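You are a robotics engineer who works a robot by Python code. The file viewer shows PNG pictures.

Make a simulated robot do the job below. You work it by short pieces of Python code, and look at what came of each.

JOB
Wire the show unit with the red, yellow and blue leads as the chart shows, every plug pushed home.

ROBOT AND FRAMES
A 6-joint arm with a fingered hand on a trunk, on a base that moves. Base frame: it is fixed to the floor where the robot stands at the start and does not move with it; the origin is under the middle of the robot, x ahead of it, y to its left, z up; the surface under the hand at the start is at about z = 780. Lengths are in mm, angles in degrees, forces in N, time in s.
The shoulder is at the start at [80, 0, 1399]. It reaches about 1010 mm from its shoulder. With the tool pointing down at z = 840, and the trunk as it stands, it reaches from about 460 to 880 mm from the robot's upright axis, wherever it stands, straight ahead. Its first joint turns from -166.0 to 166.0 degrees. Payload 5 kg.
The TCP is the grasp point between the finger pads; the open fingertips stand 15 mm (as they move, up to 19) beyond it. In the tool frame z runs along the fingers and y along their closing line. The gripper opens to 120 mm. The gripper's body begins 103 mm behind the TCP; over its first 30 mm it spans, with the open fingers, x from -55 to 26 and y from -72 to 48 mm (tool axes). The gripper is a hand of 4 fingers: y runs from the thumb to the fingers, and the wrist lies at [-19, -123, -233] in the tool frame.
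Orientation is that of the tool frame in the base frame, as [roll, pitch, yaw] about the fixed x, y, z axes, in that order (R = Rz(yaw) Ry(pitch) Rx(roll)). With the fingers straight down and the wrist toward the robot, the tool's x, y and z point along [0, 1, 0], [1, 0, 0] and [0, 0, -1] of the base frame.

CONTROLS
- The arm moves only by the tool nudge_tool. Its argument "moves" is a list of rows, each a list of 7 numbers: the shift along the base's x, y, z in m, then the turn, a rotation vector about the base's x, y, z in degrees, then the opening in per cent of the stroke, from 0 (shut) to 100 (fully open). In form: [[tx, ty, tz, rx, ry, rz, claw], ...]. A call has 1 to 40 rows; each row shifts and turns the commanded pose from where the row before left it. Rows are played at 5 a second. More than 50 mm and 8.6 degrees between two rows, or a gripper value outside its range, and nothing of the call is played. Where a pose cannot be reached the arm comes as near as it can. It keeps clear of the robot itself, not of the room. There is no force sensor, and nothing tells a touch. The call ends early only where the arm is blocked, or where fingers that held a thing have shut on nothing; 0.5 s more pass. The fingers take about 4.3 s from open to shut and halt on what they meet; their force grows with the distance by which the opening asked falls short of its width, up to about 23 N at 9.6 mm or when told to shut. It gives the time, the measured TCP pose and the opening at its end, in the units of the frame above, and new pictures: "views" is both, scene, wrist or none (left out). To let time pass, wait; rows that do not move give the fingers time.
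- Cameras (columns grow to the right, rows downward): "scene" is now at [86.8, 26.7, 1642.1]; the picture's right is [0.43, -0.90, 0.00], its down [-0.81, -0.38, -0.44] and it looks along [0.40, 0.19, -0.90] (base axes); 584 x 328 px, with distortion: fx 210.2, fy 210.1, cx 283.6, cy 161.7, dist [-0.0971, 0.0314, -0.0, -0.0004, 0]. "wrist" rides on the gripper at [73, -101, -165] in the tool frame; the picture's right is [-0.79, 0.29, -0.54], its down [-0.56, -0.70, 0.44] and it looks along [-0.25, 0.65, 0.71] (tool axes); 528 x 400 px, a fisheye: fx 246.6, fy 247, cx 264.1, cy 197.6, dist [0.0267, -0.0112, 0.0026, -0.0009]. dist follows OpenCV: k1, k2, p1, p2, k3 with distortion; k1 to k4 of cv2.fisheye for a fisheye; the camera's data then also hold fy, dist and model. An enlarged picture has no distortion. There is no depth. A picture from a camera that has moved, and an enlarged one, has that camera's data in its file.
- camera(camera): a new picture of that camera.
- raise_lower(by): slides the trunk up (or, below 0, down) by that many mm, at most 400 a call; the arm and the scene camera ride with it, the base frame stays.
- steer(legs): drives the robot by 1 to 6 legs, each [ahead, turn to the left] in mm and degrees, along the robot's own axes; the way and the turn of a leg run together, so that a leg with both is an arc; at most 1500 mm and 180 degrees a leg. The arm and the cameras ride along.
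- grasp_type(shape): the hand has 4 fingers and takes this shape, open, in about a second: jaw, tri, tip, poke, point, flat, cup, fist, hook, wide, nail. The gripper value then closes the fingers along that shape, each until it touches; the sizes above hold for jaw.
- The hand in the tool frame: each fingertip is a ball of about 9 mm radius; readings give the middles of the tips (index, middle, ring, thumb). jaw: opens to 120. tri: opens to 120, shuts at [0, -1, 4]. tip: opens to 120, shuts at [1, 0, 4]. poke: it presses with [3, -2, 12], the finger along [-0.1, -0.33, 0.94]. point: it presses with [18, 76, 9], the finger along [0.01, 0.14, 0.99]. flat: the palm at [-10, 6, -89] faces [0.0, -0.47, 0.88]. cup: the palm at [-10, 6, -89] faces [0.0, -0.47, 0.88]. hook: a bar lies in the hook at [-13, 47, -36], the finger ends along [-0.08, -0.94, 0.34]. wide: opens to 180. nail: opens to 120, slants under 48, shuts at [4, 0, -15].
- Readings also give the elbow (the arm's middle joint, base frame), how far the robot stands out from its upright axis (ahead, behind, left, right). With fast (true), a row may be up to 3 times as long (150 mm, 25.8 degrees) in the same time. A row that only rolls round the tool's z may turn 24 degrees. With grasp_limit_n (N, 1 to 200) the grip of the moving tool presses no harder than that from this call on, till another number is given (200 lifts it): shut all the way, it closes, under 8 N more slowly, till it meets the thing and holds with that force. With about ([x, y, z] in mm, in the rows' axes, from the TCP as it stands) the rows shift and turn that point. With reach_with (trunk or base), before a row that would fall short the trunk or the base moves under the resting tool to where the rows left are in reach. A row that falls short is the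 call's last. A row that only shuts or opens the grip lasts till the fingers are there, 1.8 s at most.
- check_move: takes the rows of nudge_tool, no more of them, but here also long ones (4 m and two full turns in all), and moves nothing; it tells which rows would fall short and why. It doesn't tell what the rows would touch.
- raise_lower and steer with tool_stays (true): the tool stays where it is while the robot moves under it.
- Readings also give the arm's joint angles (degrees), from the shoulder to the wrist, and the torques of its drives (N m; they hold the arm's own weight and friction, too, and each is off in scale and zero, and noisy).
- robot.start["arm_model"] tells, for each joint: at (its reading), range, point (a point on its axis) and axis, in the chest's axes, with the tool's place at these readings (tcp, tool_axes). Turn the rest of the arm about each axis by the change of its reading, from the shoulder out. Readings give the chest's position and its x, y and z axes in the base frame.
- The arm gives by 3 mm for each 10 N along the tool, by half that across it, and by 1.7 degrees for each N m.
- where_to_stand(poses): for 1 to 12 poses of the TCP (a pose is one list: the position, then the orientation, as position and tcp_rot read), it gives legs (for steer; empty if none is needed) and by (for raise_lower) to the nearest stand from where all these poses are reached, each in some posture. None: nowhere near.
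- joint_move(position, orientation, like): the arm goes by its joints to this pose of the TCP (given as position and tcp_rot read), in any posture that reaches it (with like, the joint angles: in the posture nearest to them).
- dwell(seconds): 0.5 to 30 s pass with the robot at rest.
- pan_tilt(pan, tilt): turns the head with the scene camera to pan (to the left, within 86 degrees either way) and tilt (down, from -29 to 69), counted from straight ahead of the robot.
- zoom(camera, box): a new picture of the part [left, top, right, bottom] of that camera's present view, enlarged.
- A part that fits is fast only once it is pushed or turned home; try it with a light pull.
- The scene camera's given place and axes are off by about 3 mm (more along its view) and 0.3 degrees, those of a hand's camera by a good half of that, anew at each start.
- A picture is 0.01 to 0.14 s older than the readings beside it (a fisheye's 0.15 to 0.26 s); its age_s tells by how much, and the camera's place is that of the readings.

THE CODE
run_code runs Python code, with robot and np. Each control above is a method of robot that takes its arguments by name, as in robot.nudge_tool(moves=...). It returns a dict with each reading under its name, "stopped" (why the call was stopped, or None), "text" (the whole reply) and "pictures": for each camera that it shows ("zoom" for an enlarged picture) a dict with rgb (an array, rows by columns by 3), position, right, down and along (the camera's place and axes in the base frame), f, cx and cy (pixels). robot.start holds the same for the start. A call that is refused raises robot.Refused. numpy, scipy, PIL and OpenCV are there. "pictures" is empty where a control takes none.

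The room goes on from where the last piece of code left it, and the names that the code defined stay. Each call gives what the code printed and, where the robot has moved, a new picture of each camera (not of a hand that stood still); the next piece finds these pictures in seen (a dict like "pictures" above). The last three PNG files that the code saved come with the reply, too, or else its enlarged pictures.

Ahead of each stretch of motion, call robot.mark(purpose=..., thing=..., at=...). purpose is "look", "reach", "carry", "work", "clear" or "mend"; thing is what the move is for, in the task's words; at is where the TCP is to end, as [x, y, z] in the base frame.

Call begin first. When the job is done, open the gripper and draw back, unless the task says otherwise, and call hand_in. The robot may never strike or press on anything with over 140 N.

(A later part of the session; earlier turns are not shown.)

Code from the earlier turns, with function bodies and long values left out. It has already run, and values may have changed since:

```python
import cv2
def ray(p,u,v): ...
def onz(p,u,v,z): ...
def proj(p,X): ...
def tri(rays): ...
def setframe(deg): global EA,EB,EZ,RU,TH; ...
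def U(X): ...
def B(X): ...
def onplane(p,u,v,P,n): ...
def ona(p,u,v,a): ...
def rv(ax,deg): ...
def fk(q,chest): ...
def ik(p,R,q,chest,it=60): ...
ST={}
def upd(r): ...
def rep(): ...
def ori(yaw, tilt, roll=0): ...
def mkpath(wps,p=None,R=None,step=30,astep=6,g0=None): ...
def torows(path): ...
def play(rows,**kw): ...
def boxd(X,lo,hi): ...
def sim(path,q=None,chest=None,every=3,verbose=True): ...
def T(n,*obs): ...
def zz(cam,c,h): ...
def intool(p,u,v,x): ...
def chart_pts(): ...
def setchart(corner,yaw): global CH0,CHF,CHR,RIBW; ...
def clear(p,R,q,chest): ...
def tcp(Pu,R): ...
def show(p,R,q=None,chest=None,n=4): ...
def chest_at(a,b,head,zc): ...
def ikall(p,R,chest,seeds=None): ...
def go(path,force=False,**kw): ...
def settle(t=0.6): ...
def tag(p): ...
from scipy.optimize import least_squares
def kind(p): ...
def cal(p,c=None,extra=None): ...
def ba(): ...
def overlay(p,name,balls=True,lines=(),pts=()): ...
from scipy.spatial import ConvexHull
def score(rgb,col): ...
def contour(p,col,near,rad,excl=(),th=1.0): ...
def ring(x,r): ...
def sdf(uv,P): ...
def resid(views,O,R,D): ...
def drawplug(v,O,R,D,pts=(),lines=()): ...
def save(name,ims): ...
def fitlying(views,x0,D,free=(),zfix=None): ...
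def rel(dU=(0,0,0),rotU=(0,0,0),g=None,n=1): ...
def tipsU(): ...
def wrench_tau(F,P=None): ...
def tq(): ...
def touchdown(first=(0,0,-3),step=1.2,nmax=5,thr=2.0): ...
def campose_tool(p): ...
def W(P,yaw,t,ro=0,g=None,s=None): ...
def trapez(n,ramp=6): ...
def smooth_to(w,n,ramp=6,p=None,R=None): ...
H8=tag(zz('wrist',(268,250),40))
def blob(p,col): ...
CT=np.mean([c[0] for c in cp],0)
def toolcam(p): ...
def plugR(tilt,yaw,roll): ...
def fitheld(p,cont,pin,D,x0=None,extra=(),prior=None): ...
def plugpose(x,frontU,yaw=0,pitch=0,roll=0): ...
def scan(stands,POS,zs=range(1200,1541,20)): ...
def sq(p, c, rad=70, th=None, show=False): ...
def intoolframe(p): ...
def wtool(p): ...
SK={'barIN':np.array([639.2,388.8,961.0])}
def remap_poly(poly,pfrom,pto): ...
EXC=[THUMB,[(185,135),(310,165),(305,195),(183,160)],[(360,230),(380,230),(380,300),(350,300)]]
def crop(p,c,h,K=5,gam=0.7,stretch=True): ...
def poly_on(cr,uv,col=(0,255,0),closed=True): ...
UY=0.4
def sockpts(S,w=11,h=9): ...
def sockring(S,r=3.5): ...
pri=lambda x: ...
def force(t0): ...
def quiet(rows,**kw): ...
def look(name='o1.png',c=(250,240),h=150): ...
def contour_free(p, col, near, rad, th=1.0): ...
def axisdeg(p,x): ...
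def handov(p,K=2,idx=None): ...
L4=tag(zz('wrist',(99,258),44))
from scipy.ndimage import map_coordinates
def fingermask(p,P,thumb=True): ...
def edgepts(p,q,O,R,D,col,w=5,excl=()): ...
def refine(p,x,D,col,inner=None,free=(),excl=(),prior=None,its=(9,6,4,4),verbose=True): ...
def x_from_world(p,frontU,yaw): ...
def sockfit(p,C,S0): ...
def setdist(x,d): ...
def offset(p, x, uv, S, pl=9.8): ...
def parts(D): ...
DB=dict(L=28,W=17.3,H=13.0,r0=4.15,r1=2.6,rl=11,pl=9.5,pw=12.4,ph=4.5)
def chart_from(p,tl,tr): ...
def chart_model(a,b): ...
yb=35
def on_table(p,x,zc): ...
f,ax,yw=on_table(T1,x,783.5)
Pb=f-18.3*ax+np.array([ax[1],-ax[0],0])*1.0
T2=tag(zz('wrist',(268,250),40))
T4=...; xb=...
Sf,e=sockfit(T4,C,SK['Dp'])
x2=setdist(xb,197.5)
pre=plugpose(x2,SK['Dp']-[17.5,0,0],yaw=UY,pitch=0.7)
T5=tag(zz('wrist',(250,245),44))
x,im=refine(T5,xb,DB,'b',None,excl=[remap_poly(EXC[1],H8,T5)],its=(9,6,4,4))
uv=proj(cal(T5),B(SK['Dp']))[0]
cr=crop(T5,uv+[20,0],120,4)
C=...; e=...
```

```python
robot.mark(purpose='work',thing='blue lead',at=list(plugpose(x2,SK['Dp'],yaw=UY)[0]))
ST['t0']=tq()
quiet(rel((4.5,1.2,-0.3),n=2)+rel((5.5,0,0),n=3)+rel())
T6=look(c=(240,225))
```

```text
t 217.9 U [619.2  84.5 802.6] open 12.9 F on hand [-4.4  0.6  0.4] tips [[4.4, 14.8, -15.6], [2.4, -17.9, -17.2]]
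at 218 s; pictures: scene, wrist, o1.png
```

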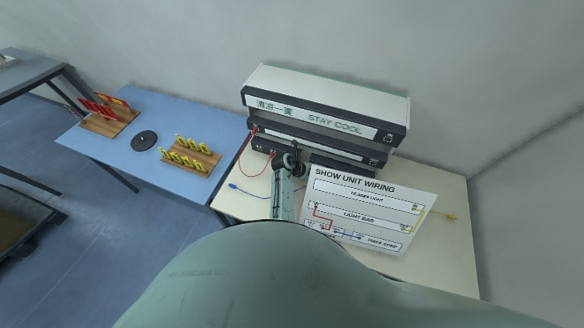

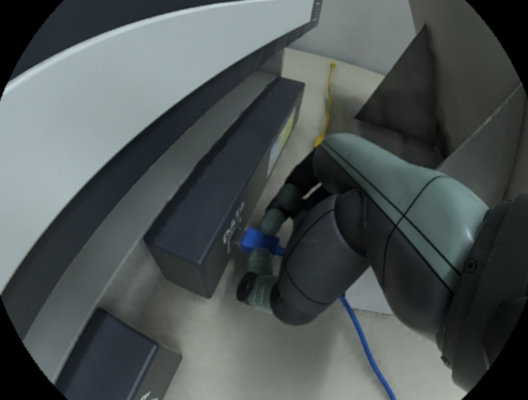

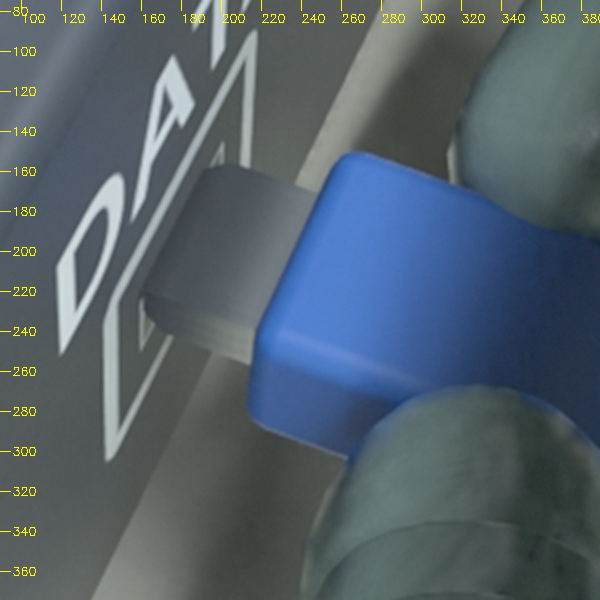

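```python
x,im=refine(T6,x,DB,'b',None,excl=[remap_poly(EXC[1],H8,T6)],its=(9,6,4,4))
P,R=wtool(T6);tipw=P+R@(x[:3]+9.5*plugR(*x[3:])[:,0]);uvt=proj(cal(T6),tipw)[0]
cen=np.array([(215.5+143)/2,(90+305)/2]);print(uvt,cen)
S_=U(onz(cal(T6),*cen,812.4))
s=least_squares(lambda ab:(proj(cal(T6),sockpts(np.r_[ab,812.4],12.6,10.6))[[3,1]]-[[216,90],[143,305]]).ravel(),S_[:2]);S_=np.r_[s.x,812.4];print(S_,s.fun)
print('tip on panel minus slot',ona(cal(T6),*uvt,S_[0])-S_)
cr=crop(T6,(190,200),115,4);poly_on(cr,proj(cal(T6),sockpts(S_)));poly_on(cr,proj(cal(T6),sockpts(S_,7,3.5)),(255,0,0))
save('o1.png',[im,cr[0]])
```

```text
front [16.5 -0.6 -4.1] ang [25.3 -0.8  2.3] dist 198.0 {} med 0.29 n 154 world yaw,pitch [1.7 2.9]
[172.8 191.9] [179.2 197.5]
[641.3  82.8 812.4] [-0.2 -1.6  0.2  1.5]
tip on panel minus slot [0.  2.5 5.1]
at 218 s; pictures: o1.png
```

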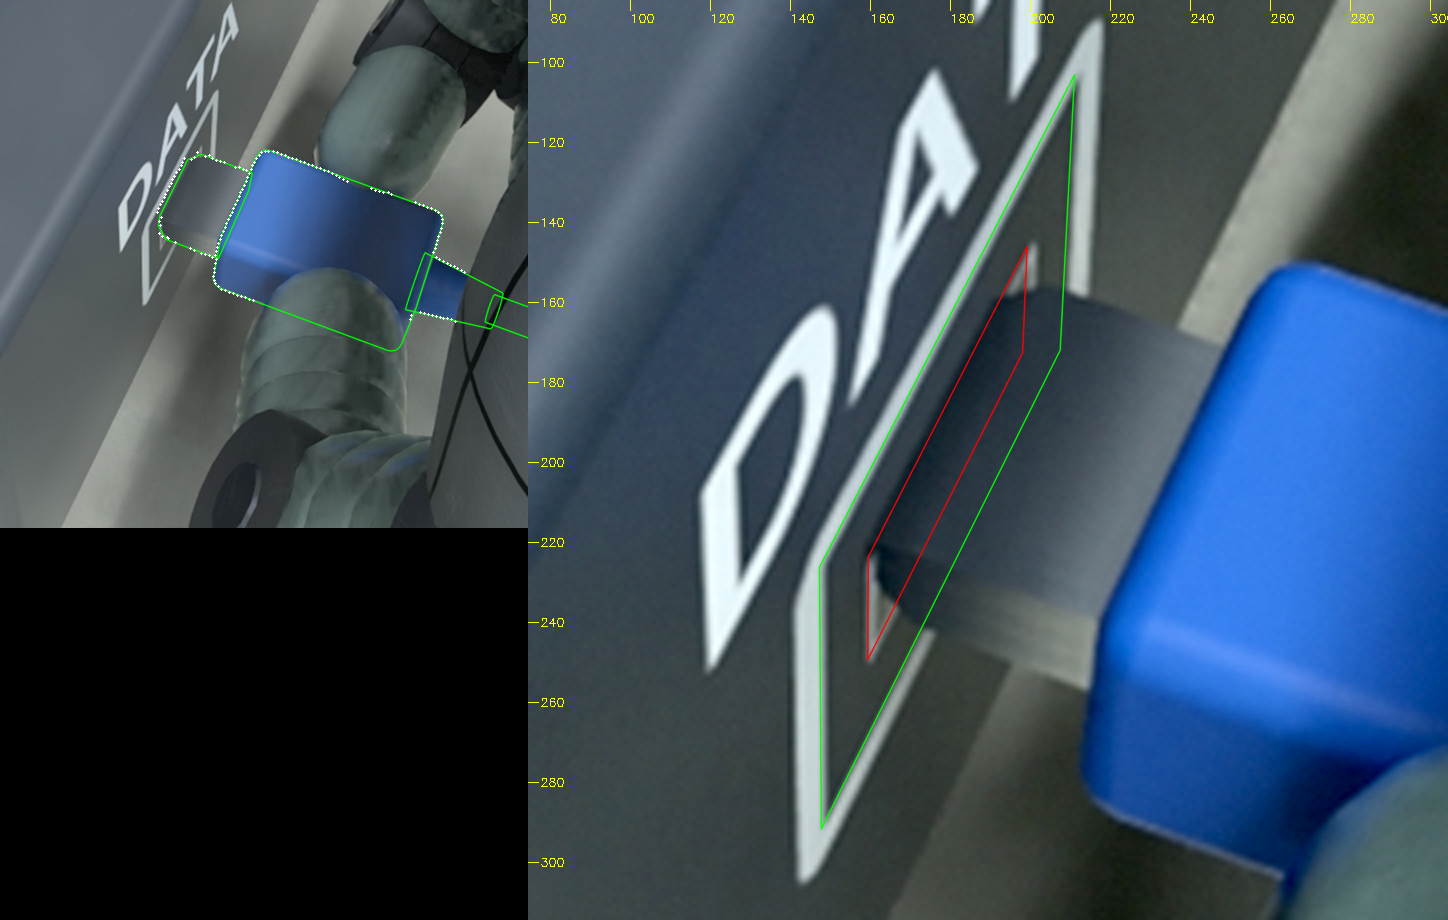

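```python
robot.mark(purpose='mend',thing='blue lead',at=list(plugpose(x2,SK['Dp'],yaw=UY)[0]))
quiet(rel((-3.5,0,-0.5))+rel((0,-0.3,-1.8))+rel((3.8,0,0),n=3)+rel())
T7=look(c=(240,225))
```

```text
t 219.6 U [619.3  83.8 800.2] open 12.1 F on hand [-3.  -0.6  0.4] tips [[4.9, 13.8, -14.5], [3.9, -18.2, -16.8]]
at 220 s; pictures: scene, wrist, o1.png
```

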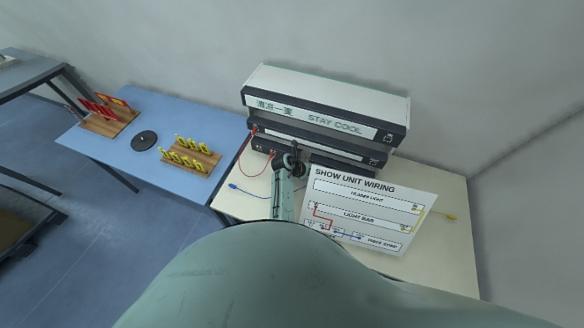

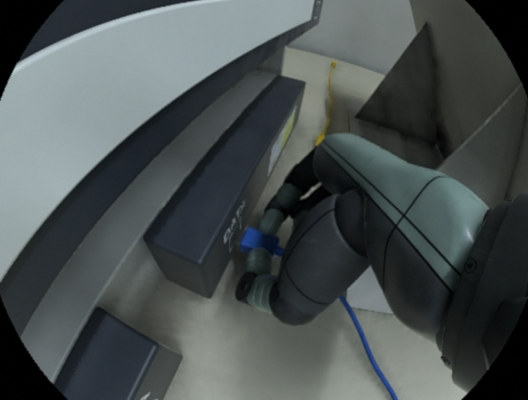

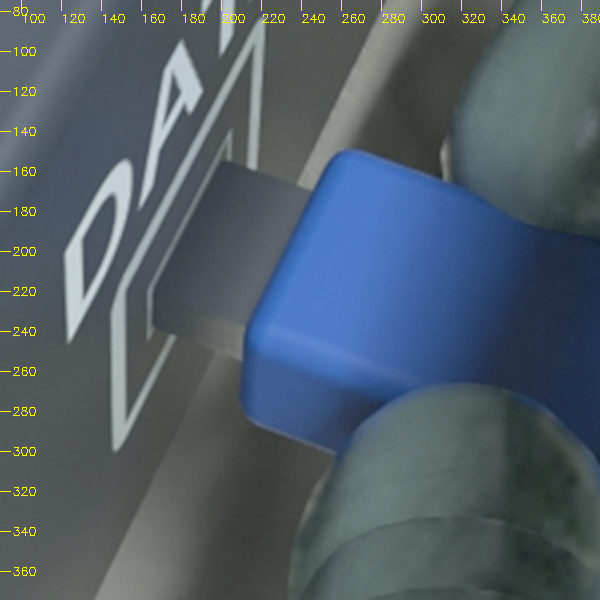

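```python
robot.mark(purpose='work',thing='blue lead',at=list(plugpose(x2,SK['Dp'],yaw=UY)[0]))
quiet(rel((7,0,0.5),n=5)+rel(),grasp_limit_n=17)
T8=look(c=(260,225))
```

```text
t 220.9 U [624.2  82.4 800.8] open 11.4 F on hand [-10.2  -1.5   0.5] tips [[4.9, 13.8, -14.5], [3.4, -18.1, -17.8]]
at 221 s; pictures: scene, wrist, o1.png
```

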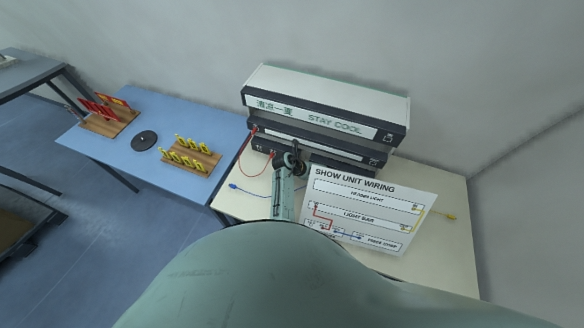

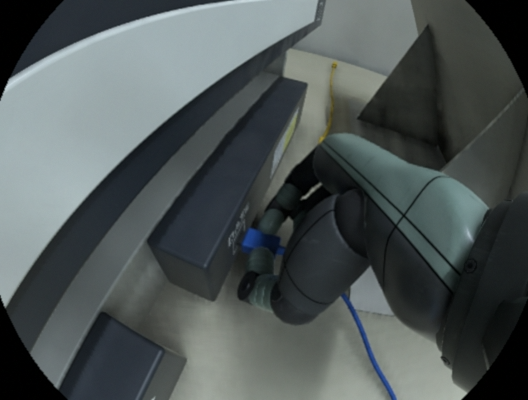

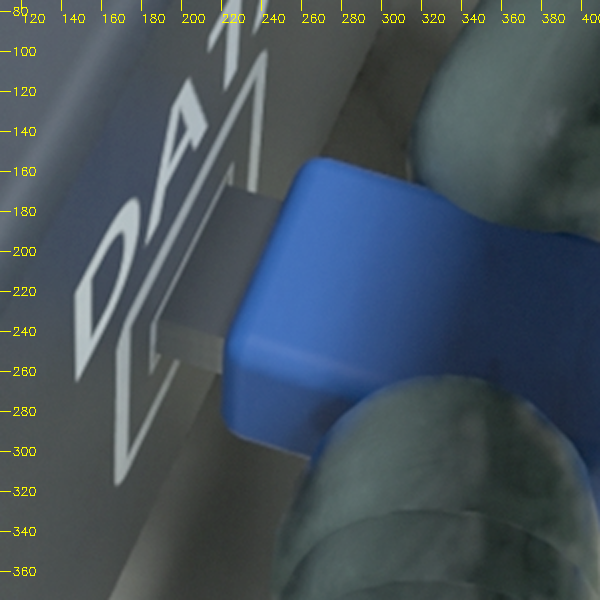

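```python
quiet(rel((2,1.3,0))+rel((5,0,0),n=3)+rel())
T9=look(c=(270,235))
```

```text
t 222.0 U [629.   84.4 799.5] open 11.8 F on hand [-15.8  -1.1   2.1] tips [[5.1, 15.5, -13.6], [3.0, -17.5, -17.0]]
at 222 s; pictures: scene, wrist, o1.png
```

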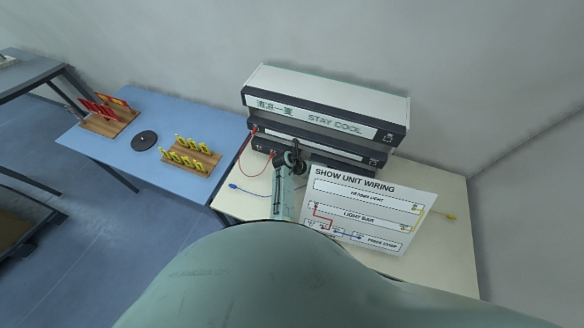

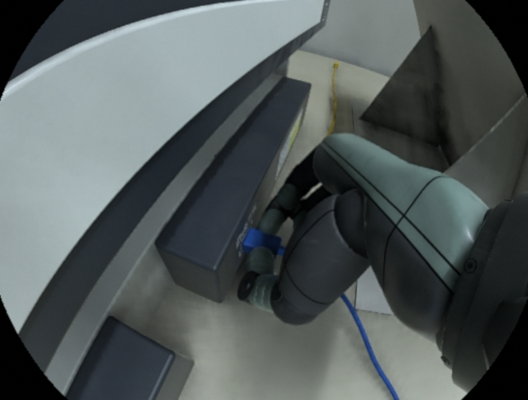

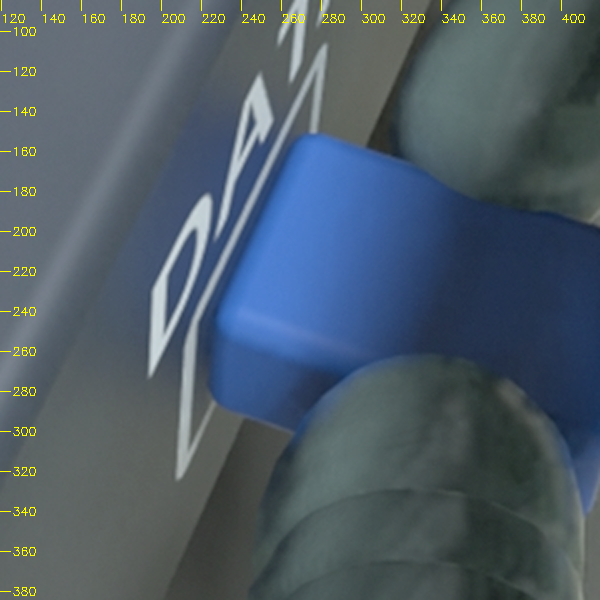

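```python
def frame_fit(p,S0,occl=None):
    # place of the printed frame: brightness along its stroke, outside the plug's outline
    g=cv2.GaussianBlur(p['rgb'].astype(np.float32).min(2),(0,0),1.0);g=g-cv2.medianBlur(g.astype(np.uint8),21);q=cal(p);t=np.linspace(-1,1,30)
    loc=np.r_[[[0,12*s,10*k] for s in t for k in(-1,1)],[[0,12*k,10*s] for s in t for k in(-1,1)]]@rv([0,0,1],UY).T
    def sc(S):
        uv=proj(q,B(S+loc));v=np.clip(map_coordinates(g,[uv[:,1],uv[:,0]],order=1),0,None)
        if occl is not None: v=v*(sdf(occl,uv)>1)
        return v.mean()
    o,d=q['position'],B(S0)-q['position'];d=U(d/np.linalg.norm(d));e1=np.array([1.,0,0]);e1-=d*(e1@d);e1/=np.linalg.norm(e1);e2=np.cross(d,e1)
    S=np.array(S0,float)
    for rg,st in((4,.3),(.4,.05)):
        G=np.arange(-rg,rg+1e-6,st);S=max((S+e1*i+e2*j for i in G for j in G),key=sc)
    return S
def gap(p,x0,D,col,S0,held=True,prior=None):
    x,im=refine(p,x0,dict(D,pl=2.8),col,None,excl=[remap_poly(EXC[1],H8,p)] if held else (),its=(16,12,9,6,4,4),prior=prior)
    P,R=wtool(p);q=cal(p);O=P+R@x[:3];Rp=R@plugR(*x[3:])
    S=frame_fit(p,S0,proj(q,O+parts(D)[0]@Rp.T))
    o=q['position'];d=(O-o)/np.linalg.norm(O-o);Ou=U(o+d*((B(S)-o)@d))
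    print('frame',S,'socket minus plug front',np.round(S-Ou,2).tolist())
    cv2.polylines(im,[np.round(proj(q,sockpts(S,12,10))*16).astype(np.int32)],True,(255,0,255),1,cv2.LINE_AA,4)
    return x,im
x9,im=gap(T9,[15,-0.3,-4.5,26,-1,1],DB,'b',SK['Dp'])
quiet(rel((1.5,0,0))+rel())
T10=tag(zz('wrist',(250,245),44))
x10,im2=gap(T10,x9,DB,'b',SK['Dp']);save('o1.png',[im,im2])
```

```text
front [ 21.3  -7.6 -15.3] ang [ 24.7   1.1 -19.9] dist 184.3 {} med 0.43 n 109 world yaw,pitch [3.3 3.5]
frame [644.2  83.4 813.3] socket minus plug front [0.46, -1.72, 1.09]
t 222.5 U [629.3  84.5 799.5] open 11.6 F on hand [-16.4  -2.    2. ] tips [[5.2, 12.9, -14.0], [3.7, -17.4, -17.0]]
front [ 20.7  -6.9 -14.7] ang [ 29.   -2.6 -19.4] dist 184.0 {} med 0.42 n 105 world yaw,pitch [-0.3 -0.8]
frame [644.4  83.4 813.4] socket minus plug front [0.72, -1.72, 1.14]
at 223 s; pictures: scene, wrist, o1.png
```

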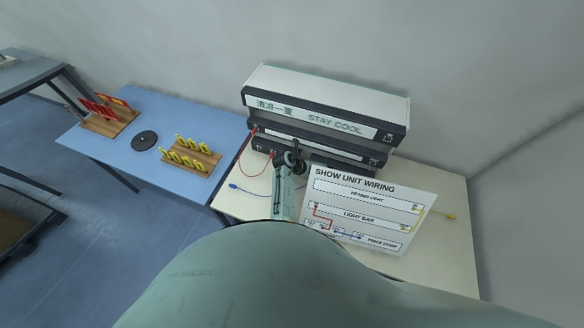

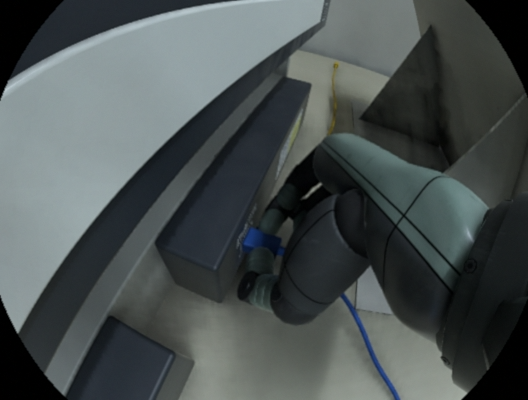

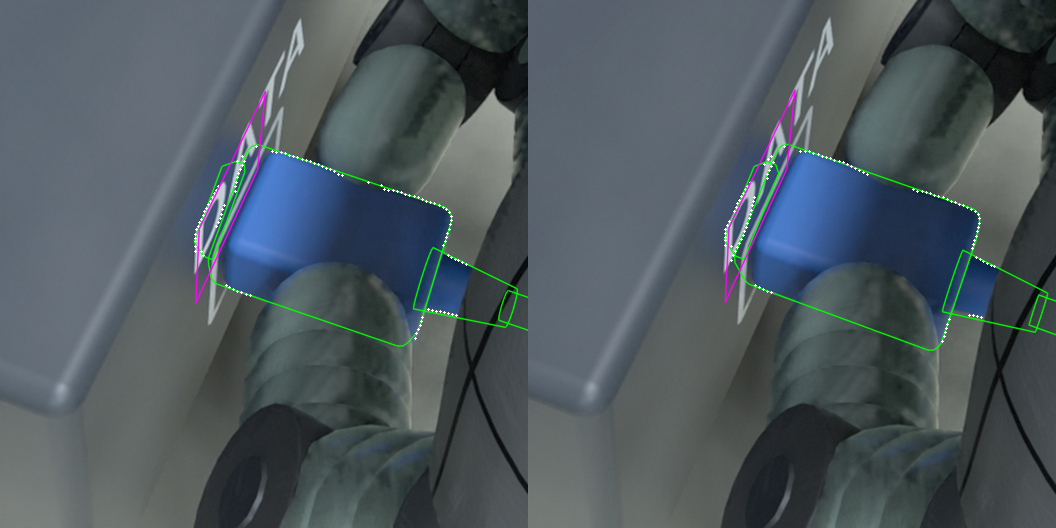

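```python
def gap(p,x0,D,col,S0,corners,held=True,ex=()):
    q=cal(p)
    s=least_squares(lambda ab:np.concatenate([(lambda uv:uv[np.linalg.norm(uv-uv.mean(0)+np.mean(corners,0)-c,axis=1).argmin()]-c)(proj(q,sockpts(np.r_[ab,S0[2]],12.6,10.6))) for c in np.array(corners,float)]),S0[:2]);S=np.r_[s.x,S0[2]]
    d0=np.linalg.norm(np.array(x0[:3])-14*plugR(*x0[3:])[:,0]-CT)
    pri=lambda x:np.array([(np.linalg.norm(x[:3]-14*plugR(*x[3:6])[:,0]-CT)-d0)*.3,(x[5]-x0[5])*.2]*15)
    Dn=dict(D,pl=0.1,pw=2.1,ph=2.1) if 'pw' in D else dict(D,pl=0.2,pr=0.1)
    x,im=refine(p,x0,Dn,col,None,excl=list(ex)+([remap_poly(EXC[1],H8,p)] if held else []),its=(7,5,4,3),prior=pri)
    P,R=wtool(p);O=P+R@x[:3];o=q['position'];d=(O-o)/np.linalg.norm(O-o);Ou=U(o+d*((B(S)-o)@d))
    print('frame',S,'socket minus plug front',np.round(S-Ou,2).tolist())
    cr=crop(p,proj(q,B(S))[0]+[20,0],125,4,stretch=False);poly_on(cr,proj(q,sockpts(S,12,10)),(255,0,255));uv=proj(q,O+parts(D)[0]@(R@plugR(*x[3:])).T);poly_on(cr,uv[ConvexHull(uv).vertices])
    return x,cr[0]
x10,im2=gap(T10,[14.8,0.1,-4.7,26,-1,1],DB,'b',SK['Dp'],[(282.5,107.5),(210,323.5)]);save('o1.png',[im2])
```

```text
front [14.8  0.5 -3.8] ang [26.5 -0.9  1.4] dist 199.1 {} med 0.23 n 105 world yaw,pitch [1.4 1.7]
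frame [641.5  85.  812.4] socket minus plug front [0.0, -0.04, 0.02]
at 223 s; pictures: o1.png
```

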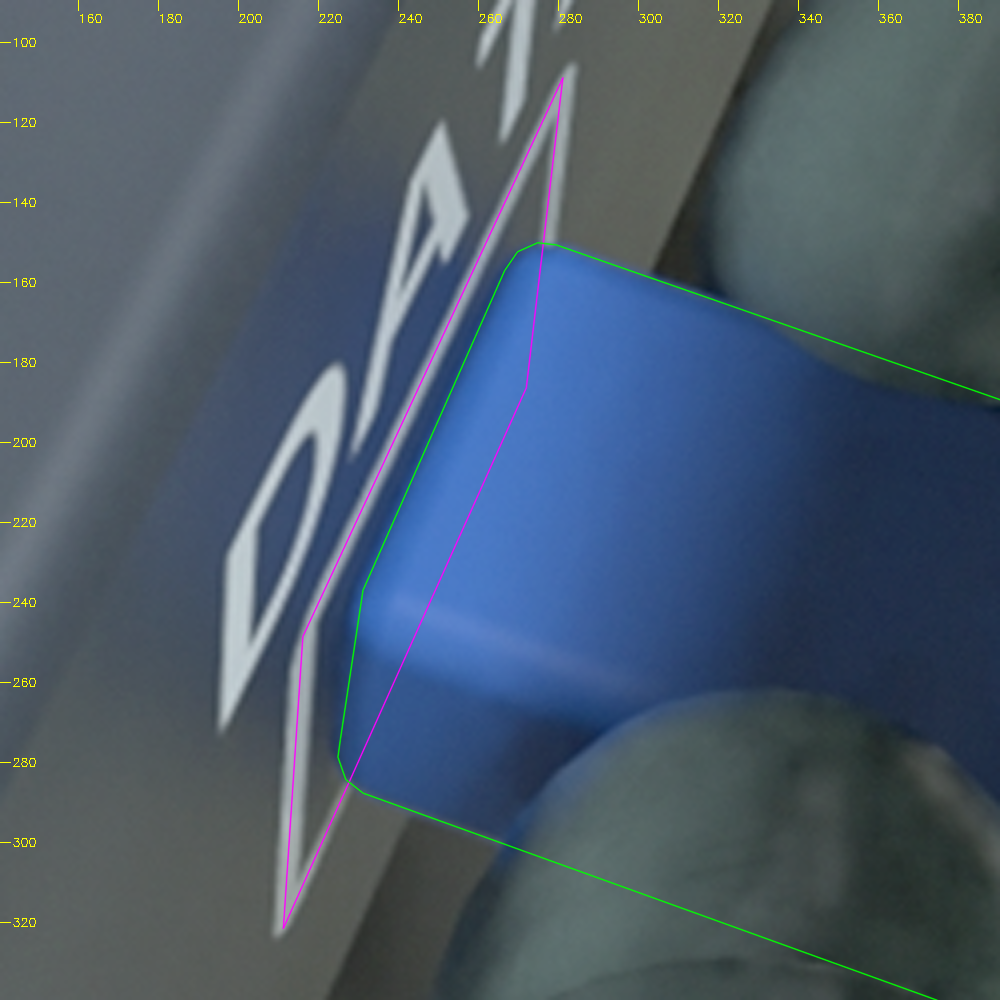

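```python
def lightpull(first):
    quiet(rel((-first,0,0),n=3)+rel())
    F=force(ST['t0'])[0]
    if F<1.5: quiet(rel((-float(np.clip((2.8-F)/2.2,0.8,3)),0,0)))
lightpull(7.5)
T11=look(c=(260,225))
robot.mark(purpose='clear',thing='blue lead',at=list(W([560,130,880],10,30)[0]))
quiet(rel(g=25))
go(mkpath([(ST['p']+B([-10,0,9]),None,25),(ST['p']+B([-28,4,32]),None,25),W([560,130,885],12,30,g=24)],step=18))
T12=zz('scene',(255,185),36);T13=tag(zz('wrist',(225,240),50));save('o2.png',[T12['rgb'],T13['rgb']])
```

```text
t 223.4 U [629.2  83.1 800.1] open 10.7 F on hand [-2.1 -3.6 -0.2] tips [[5.2, 12.9, -14.0], [3.6, -16.6, -17.7]]
t 223.8 U [626.5  84.  800.7] open 10.7 F on hand [ 1.1 -3.3  0.2] tips [[5.2, 12.9, -14.0], [4.4, -17.0, -16.2]]
t 225.3 U [627.6  85.6 799.3] open 30.6 F on hand [-0.2  0.2  0.3] tips [[4.3, 23.9, -14.7], [3.1, -25.1, -16.1]]
t 227.3 stop None | U [562.8 130.6 870.1] open 29.7 q [  5.4   1.7   0.  107.  -43.6 -90.8 108.5] 
 tips [[2.9, 24.5, -15.0], [-11.1, -5.5, -56.3], [-32.7, -8.3, -66.4], [3.1, -25.1, -16.1]] 
 torq [-0.05, 12.38, 0.04, 9.85, -1.44, 0.81, 0.05] chest [  -0.2    0.1 1396.4] [1.8, -2.1, 58.1]
at 227 s; pictures: scene, wrist, o1.png, o2.png
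```

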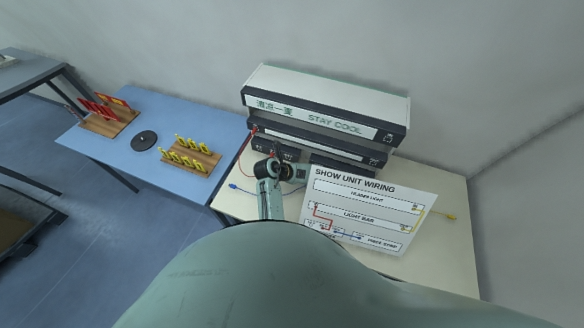

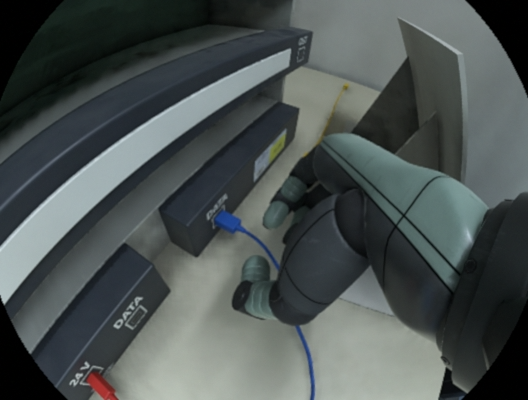

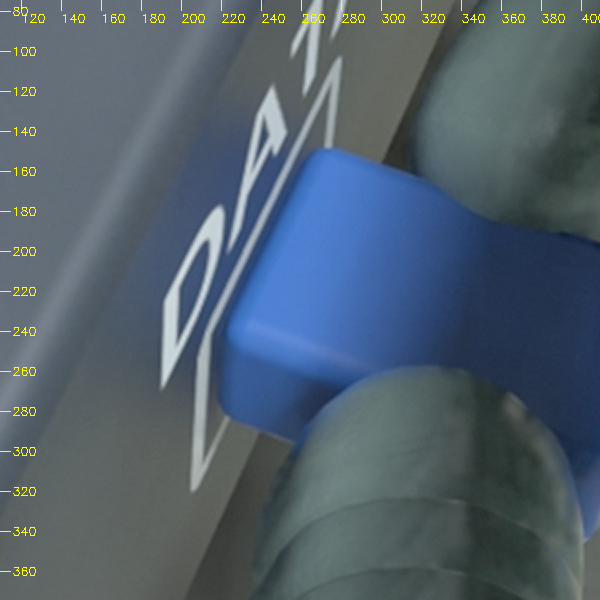

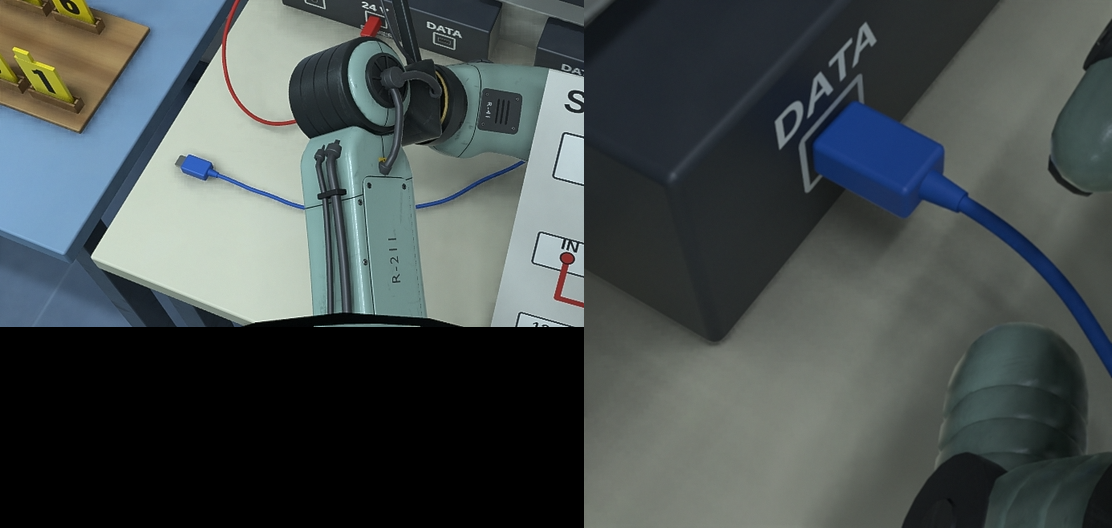

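```python
vt=(T12,contour(T12,'b',(198,167),22),[(176,161)])
O,R,d=fitlying([vt],[418,435,783.5,88],DB,zfix=783.5)
yb=np.degrees(np.arctan2(*U(R[:,0])[1::-1]))+1;Pb=U(O-18*R[:,0]);Pb[2]=790.5
robot.mark(purpose='reach',thing='blue lead',at=list(W(Pb,yb,28)[0]))
pl=mkpath([W([440,290,865],58,28),W(Pb+[-3,-5,24],yb,28)],step=28)
q=sim(pl,every=3);show(*W(Pb,yb,28)[:2],q=q)
go(pl);settle()
V1=tag(zz('wrist',(262,255),44))
x0=x_from_world(V1,U(O),yb-1)
u,v=blob(V1,'b');vv=(V1,contour_free(V1,'b',(u+10,v),130));O,R,d=fitlying([vv],np.r_[U(O),yb],DB,zfix=785)
x0=x_from_world(V1,U(O),np.degrees(np.arctan2(*U(R[:,0])[1::-1])))
x,im=refine(V1,x0,DB,'b',None,its=(9,6,4),prior=lambda x:np.array([x[5]-x0[5],x[3]-x0[3]]*20)*0.5)
f,ax,yw=on_table(V1,x,784);save('o1.png',[im])
```

```text
front [420.1 436.4 783.5] yaw 88.4 {} med res 0.68
0 [547.7 151.  867.5] [  3.   -0.9 109.3 -42.6 -88.7 106.1] err 0.0 dq 3 [('chart', (17, 'h9')), ('rib', (76, 'h12'))]
3 [502.5 212.1 859.9] [ -3.8  -7.1 114.7 -38.7 -82.2  98.6] err 0.0 dq 3 [('chart', (41, 'h12')), ('table', (88, 'h20'))]
6 [457.3 273.2 852.2] [-10.2 -11.1 117.4 -33.8 -75.6  90.3] err 0.0 dq 3 [('table', (80, 'h20')), ('chart', (88, 'h12'))]
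9 [433.7 334.9 832.8] [-13.4 -10.9 114.1 -27.2 -66.7  80.3] err 0.0 dq 4 [('table', (61, 'h20')), ('plug24', (118, 'h18'))]
12 [420.9 396.9 807.6] [-14.3  -7.8 107.  -17.9 -57.4  66.8] err 0.0 dq 5 [('table', (35, 'h20')), ('plug24', (128, 'h18'))]
13 [416.6 417.6 799.2] [-14.5  -6.3 104.2 -14.2 -54.7  61.5] err 0.0 dq 5 [('table', (27, 'h20')), ('plug24', (139, 'h12'))]
[-14.7  -5.5  99.3 -15.1 -50.9  63. ] err 0.0 [('table', (3, 'h20')), ('plug24', (131, 'h12')), ('plugIN', (156, 'h10')), ('low', (161, 'h18'))]
t 230.5 stop None | U [416.6 418.  799.7] open 29.7 q [-14.4  -6.2   0.  104.3 -13.9 -55.   60.7] 
 tips [[2.9, 24.5, -15.0], [-11.1, -5.5, -56.3], [-32.7, -8.3, -66.4], [3.1, -25.1, -16.1]] 
 torq [-0.14, 9.74, 0.07, 11.36, -0.38, 1.57, 0.05] chest [   0.     0.3 1396.4] [1.8, -2.1, 58.1]
t 231.1 stop None | U [416.7 417.5 799.9] open 29.7 q [-14.3  -6.3   0.  104.3 -13.9 -55.   60.8] 
 tips [[2.9, 24.5, -15.0], [-11.1, -5.5, -56.3], [-32.7, -8.3, -66.4], [3.1, -25.1, -16.1]] 
 torq [-0.35, 9.83, -0.05, 11.25, -0.5, 1.47, 0.09] chest [  -0.1    0.  1396.4] [1.8, -2.1, 58.1]
front [418.1 434.3 785. ] yaw 89.8 {} med res 0.33
front [ 8.2  0.5 20.2] ang [28.   0.   0.1] dist 220.4 {} med 0.11 n 210 world yaw,pitch [57.3 -0.3]
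front [418.2 434.3 783.9] yaw 89.8
at 231 s; pictures: scene, wrist, o1.png
```

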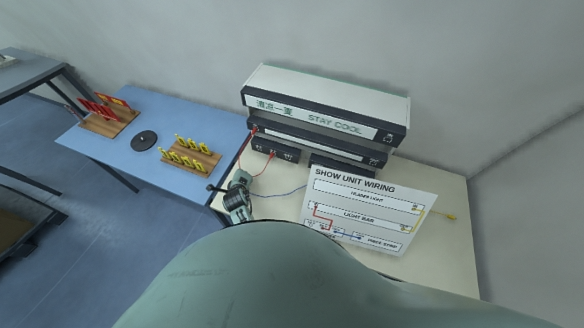

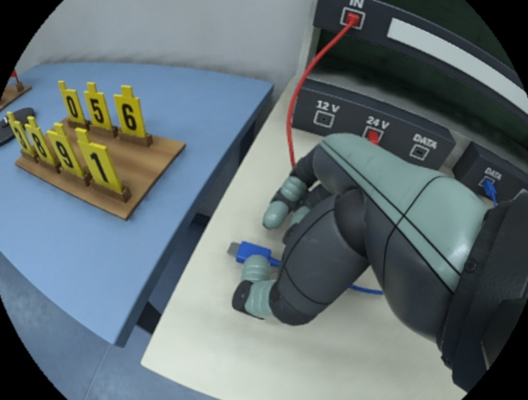

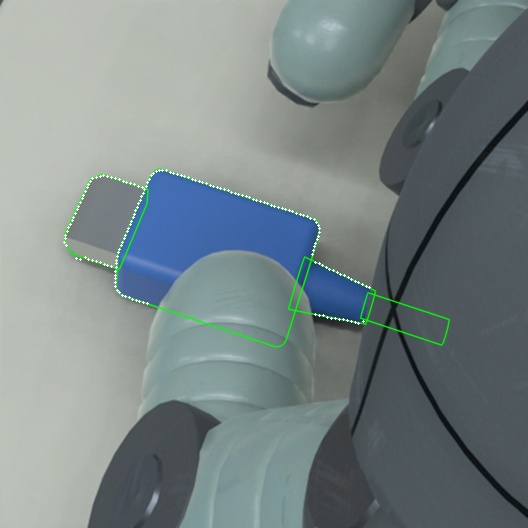

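```python
Pb=f-18.5*ax+np.array([ax[1],-ax[0],0])*1.0;Pb[2]=790.5;yb=yw+1
go(mkpath([W(Pb+[0,0,2.5],yb,28,s=6)]));print(tipsU())
F=touchdown((0,0,-2.4),nmax=4)
V2=tag(zz('wrist',(268,250),40))
x,im=refine(V2,[16,-1,-3,28,-1,0],DB,'b',None,its=(16,12,9,6,4),prior=lambda x:np.array([x[5],x[3]-28]*20)*0.5)
if np.linalg.norm(setdist(x,198)[:3]-[16.3,-1.3,-2.8])<2.5:
    play(rel(g=0,n=5),grasp_limit_n=5)
    robot.mark(purpose='carry',thing='blue lead',at=list(plugpose(xb,SK['Dd'],yaw=UY)[0]))
    play(rel((0,0,8))+rel((0,-4,9)))
V3=tag(zz('wrist',(268,250),40));save('o1.png',[im,V3['rgb']])
```

```text
t 232.3 stop None | U [420.3 420.1 777.6] open 29.7 q [-13.7  -5.8   0.  100.  -13.2 -50.4  60.2] 
 tips [[2.9, 24.5, -15.0], [-11.1, -5.5, -56.3], [-32.7, -8.3, -66.4], [3.1, -25.1, -16.1]] 
 torq [-0.04, 10.68, 0.05, 11.25, -0.4, 1.42, 0.06] chest [  -0.1    0.  1396.4] [1.8, -2.1, 58.1]
[array([444.8, 415.9, 792.2]), array([395.2, 414.9, 793.3])]
t 232.8 stop None | U [420.3 420.6 775.5] open 29.7 q [-13.7  -5.8   0.   99.6 -13.3 -50.1  60.4] 
 tips [[2.9, 24.5, -15.0], [-11.1, -5.5, -56.3], [-32.7, -8.3, -66.4], [3.1, -25.1, -16.1]] 
 torq [-0.59, 10.1, 0.03, 11.01, -0.44, 1.39, 0.03] chest [  -0.1    0.  1396.4] [1.8, -2.1, 58.1]
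  F~0.2 [-0.55, -0.58, -0.24, -0.04, -0.03, -0.03] [array([444.8, 416.4, 790.1]), array([395.3, 415.4, 791.2])]
t 233.4 stop None | U [420.3 420.6 775.3] open 29.2 q [-13.7  -5.8   0.   99.5 -13.3 -50.1  60.4] 
 tips [[4.3, 23.3, -15.7], [-11.1, -5.5, -56.3], [-32.7, -8.3, -66.4], [2.9, -24.1, -17.4]] 
 torq [-0.35, 9.4, -0.01, 9.95, -0.53, 1.01, -0.01] chest [  -0.2   -0.  1396.4] [1.8, -2.1, 58.1]
  F~2.4 [-0.31, -1.28, -1.3, -0.13, -0.41, -0.07] [array([443.6, 417.2, 791.2]), array([396.2, 414.7, 792. ])]
front [16.5 -2.  -2.7] ang [28.6 -1.1 -0. ] dist 197.7 {} med 0.11 n 227 world yaw,pitch [57.3 -0.5]
t 235.5 stop None | U [419.3 419.7 774.2] open 13.2 q [-13.7  -5.8   0.   99.4 -13.3 -50.   60.4] 
 tips [[5.1, 13.3, -14.7], [-11.3, -2.9, -66.8], [-32.9, -5.5, -74.8], [3.6, -18.8, -17.0]] 
 torq [-0.17, 9.44, -0.01, 10.0, -0.57, 1.12, -0.03] chest [  -0.4   -0.1 1396.4] [1.8, -2.1, 58.1]
t 236.4 stop None | U [420.4 415.9 789.9] open 12.4 q [-13.3  -6.3   0.  102.6 -12.5 -52.5  59. ] 
 tips [[5.1, 14.2, -13.9], [-10.4, -3.8, -64.2], [-33.5, -6.6, -73.5], [2.8, -19.2, -16.2]] 
 torq [-0.4, 10.32, -0.01, 11.24, -0.3, 1.47, 0.04] chest [  -0.    -0.1 1396.3] [1.8, -2.1, 58.1]
at 236 s; pictures: scene, wrist, o1.png
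```

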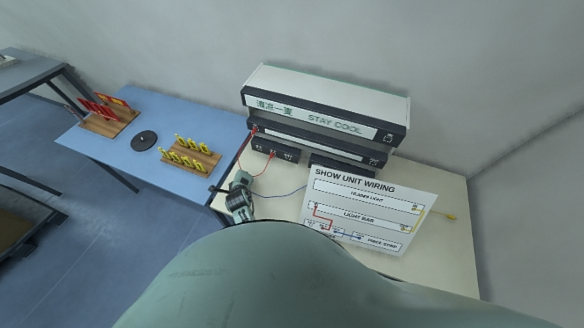

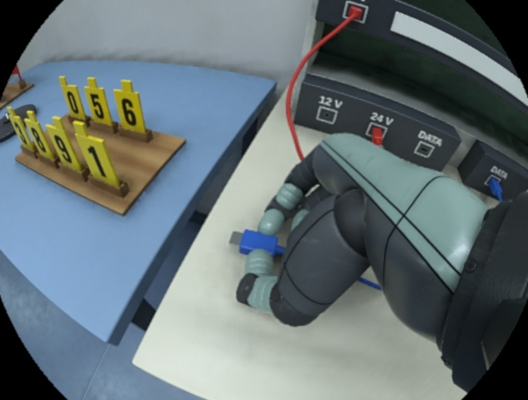

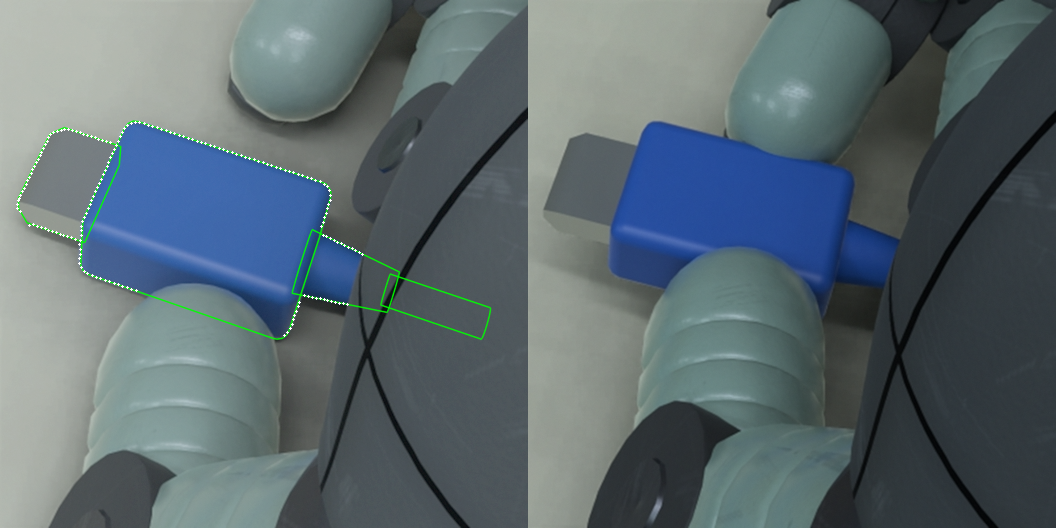

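```python
xb,im=refine(V3,[17,-2.3,-2.5,28.5,3,0],DB,'b',None,excl=[EXC[1]],its=(12,9,6,4,4))
pl=mkpath([W([435,340,815],62,28),W([475,268,818],32,28),W([530,238,819],10,28),(*plugpose(setdist(xb,197.5),SK['Dd']-[36,0,0],yaw=UY),None)],step=18)
sim(pl,every=4);go(pl,grasp_limit_n=11);settle()
V4=tag(zz('wrist',(268,250),40));V5=tag(zz('wrist',(215,232),44))
xb,im=refine(V4,xb,DB,'b',None,excl=[EXC[1]],its=(12,9,6,4,4))
show(*plugpose(xb,SK['Dd']+[3,0,0],yaw=UY))
save('o1.png',[im,V5['rgb']])
```

```text
front [16.9 -2.5 -2.8] ang [29.   3.5 -1.8] dist 197.7 {} med 0.14 n 158 world yaw,pitch [57.1 -1. ]
0 [423.7 401.5 791.9] [-14.1  -7.2 103.8 -17.8 -54.4  66.8] err 0.0 dq 8 [('table', (20, 'h20')), ('plug24', (125, 'h18'))]
4 [437.  343.7 799.7] [-17.3  -8.7 106.6 -34.  -67.3  92.8] err 0.0 dq 6 [('table', (28, 'h20')), ('plug24', (108, 'h18'))]
8 [470.2 284.9 802.1] [-15.5  -4.9 103.2 -42.  -81.3 110.4] err 0.0 dq 4 [('table', (30, 'h20')), ('plug24', (107, 'h20'))]
12 [520.2 246.6 803.4] [-10.6   4.8  92.7 -45.1 -92.8 123.7] err 0.0 dq 3 [('table', (31, 'h20')), ('plug24', (79, 'h15'))]
16 [576.6 233.7 802.1] [ -6.2  16.2  77.  -45.6 -97.  134.7] err 0.0 dq 4 [('plug24', (22, 'h15')), ('table', (30, 'h20'))]
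17 [590.7 232.  801.6] [ -5.2  19.3  72.3 -45.5 -97.4 137.7] err 0.0 dq 5 [('plug24', (16, 'h15')), ('table', (29, 'h20'))]
t 240.5 stop None | U [592.5 233.5 802.3] open 10.5 q [ -5.1  19.3   0.   72.4 -45.5 -97.3 137.6] 
 tips [[4.3, 13.0, -14.0], [-11.3, -4.5, -68.4], [-32.9, -5.2, -75.7], [2.8, -19.1, -16.3]] 
 torq [-0.79, 18.29, 0.13, 9.68, -1.75, -0.2, 0.02] chest [   0.3    0.3 1396.3] [1.8, -2.1, 58.1]
t 241.1 stop None | U [592.1 233.7 802.6] open 10.5 q [ -5.2  19.2   0.   72.5 -45.5 -97.3 137.5] 
 tips [[4.3, 13.0, -14.0], [-11.3, -4.5, -68.4], [-32.9, -5.2, -75.7], [2.8, -19.1, -16.3]] 
 torq [-0.59, 18.12, 0.07, 9.57, -1.68, -0.06, 0.06] chest [  -0.     0.1 1396.4] [1.8, -2.1, 58.1]
front [16.6 -2.8 -1.7] ang [29.1  4.4 -0.7] dist 198.6 {} med 0.18 n 159 world yaw,pitch [ 1.5 -0.1]
[ -2.7  24.8  63.8 -45.5 -94.1 138.7] err 0.0 [('low', (3, 'h15')), ('bar', (6, 'h0')), ('plug24', (16, 'h15')), ('table', (31, 'h20'))]
at 241 s; pictures: scene, wrist, o1.png
```

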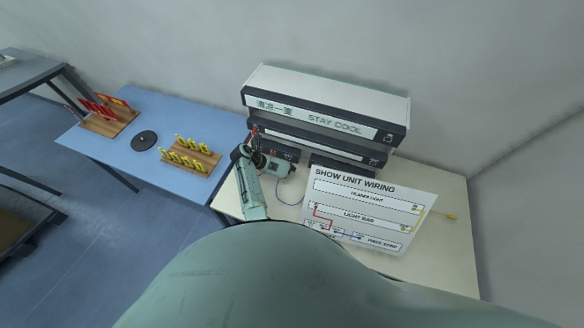

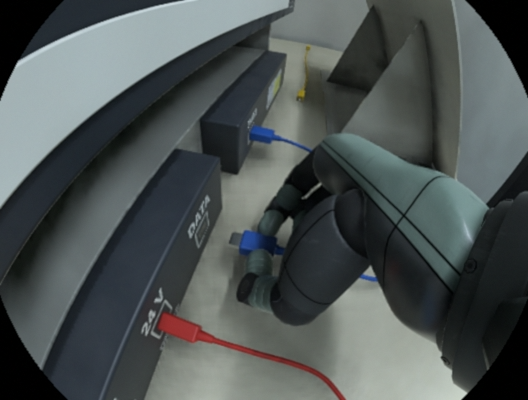

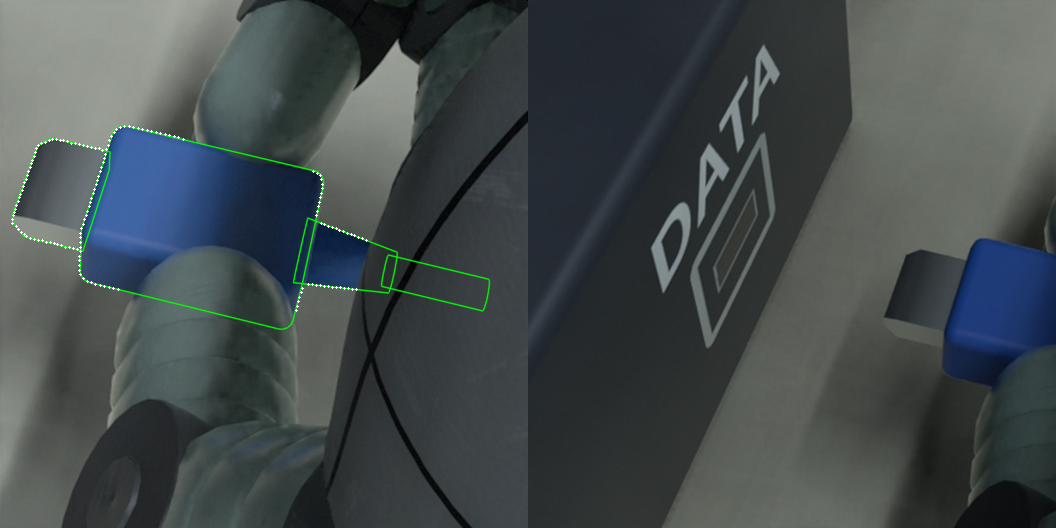

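```python
for p,xx,l in[(T6,np.array([16.5,-0.6,-4.1,25.3,-0.8,2.3]),9),(T10,x10,0)]:
    tt=xx[:3]+l*plugR(*xx[3:])[:,0];print(U(p['tcp'][0]+p['tcp'][1]@tt),U(wtool(p)[0]+wtool(p)[1]@tt))
x2=setdist(xb,198.2)
go(mkpath([(*plugpose(x2,SK['Dd']-[15.5,0,0.3],yaw=UY+0.6,pitch=0.5),None)],step=7));settle()
V6=tag(zz('wrist',(250,245),44))
x,im=refine(V6,xb,DB,'b',None,excl=[remap_poly(EXC[1],H8,V6)],its=(7,5,4,4))
uv=proj(cal(V6),B(SK['Dd']))[0];cr=crop(V6,uv+[20,0],120,4)
try:
    m,C=sq(V6,uv,125);print(m,sockfit(V6,C,SK['Dd']));poly_on(cr,C)
    dv=offset(V6,x,m,SK['Dd'],9.0)
except Exception as e: print(e)
save('o1.png',[im,cr[0]])
```

```text
[640.8  85.8 814.5] [641.6  83.5 814.2]
[640.5  84.4 809.9] [642.1  83.1 809. ]
t 242.0 stop None | U [610.3 230.1 800.9] open 10.5 q [ -4.   21.5   0.   68.6 -46.  -95.4 138.4] 
 tips [[4.3, 13.0, -14.0], [-11.3, -4.5, -68.4], [-32.9, -5.2, -75.7], [2.8, -19.1, -16.3]] 
 torq [-0.38, 19.05, 0.13, 9.56, -1.74, -0.02, 0.05] chest [   0.2    0.2 1396.3] [1.8, -2.1, 58.1]
t 242.6 stop None | U [610. 230. 801.] open 10.5 q [ -4.   21.4   0.   68.7 -46.  -95.4 138.4] 
 tips [[4.3, 13.0, -14.0], [-11.3, -4.5, -68.4], [-32.9, -5.2, -75.7], [2.8, -19.1, -16.3]] 
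 torq [-0.61, 19.06, 0.03, 9.3, -1.71, -0.1, 0.05] chest [   0.     0.1 1396.4] [1.8, -2.1, 58.1]
front [16.6 -2.7 -1.7] ang [28.3  4.8  0.7] dist 198.8 {} med 0.18 n 148 world yaw,pitch [1.4 1.4]
[105.6 213.2] (array([640. , 234.5, 817.1]), np.float64(0.7935736106293234))
tip by tcp [632.8 232.2 810.9] by cam [633.8 230.1 812. ] -> go [7.2 2.1 1.2]
at 243 s; pictures: scene, wrist, o1.png
```

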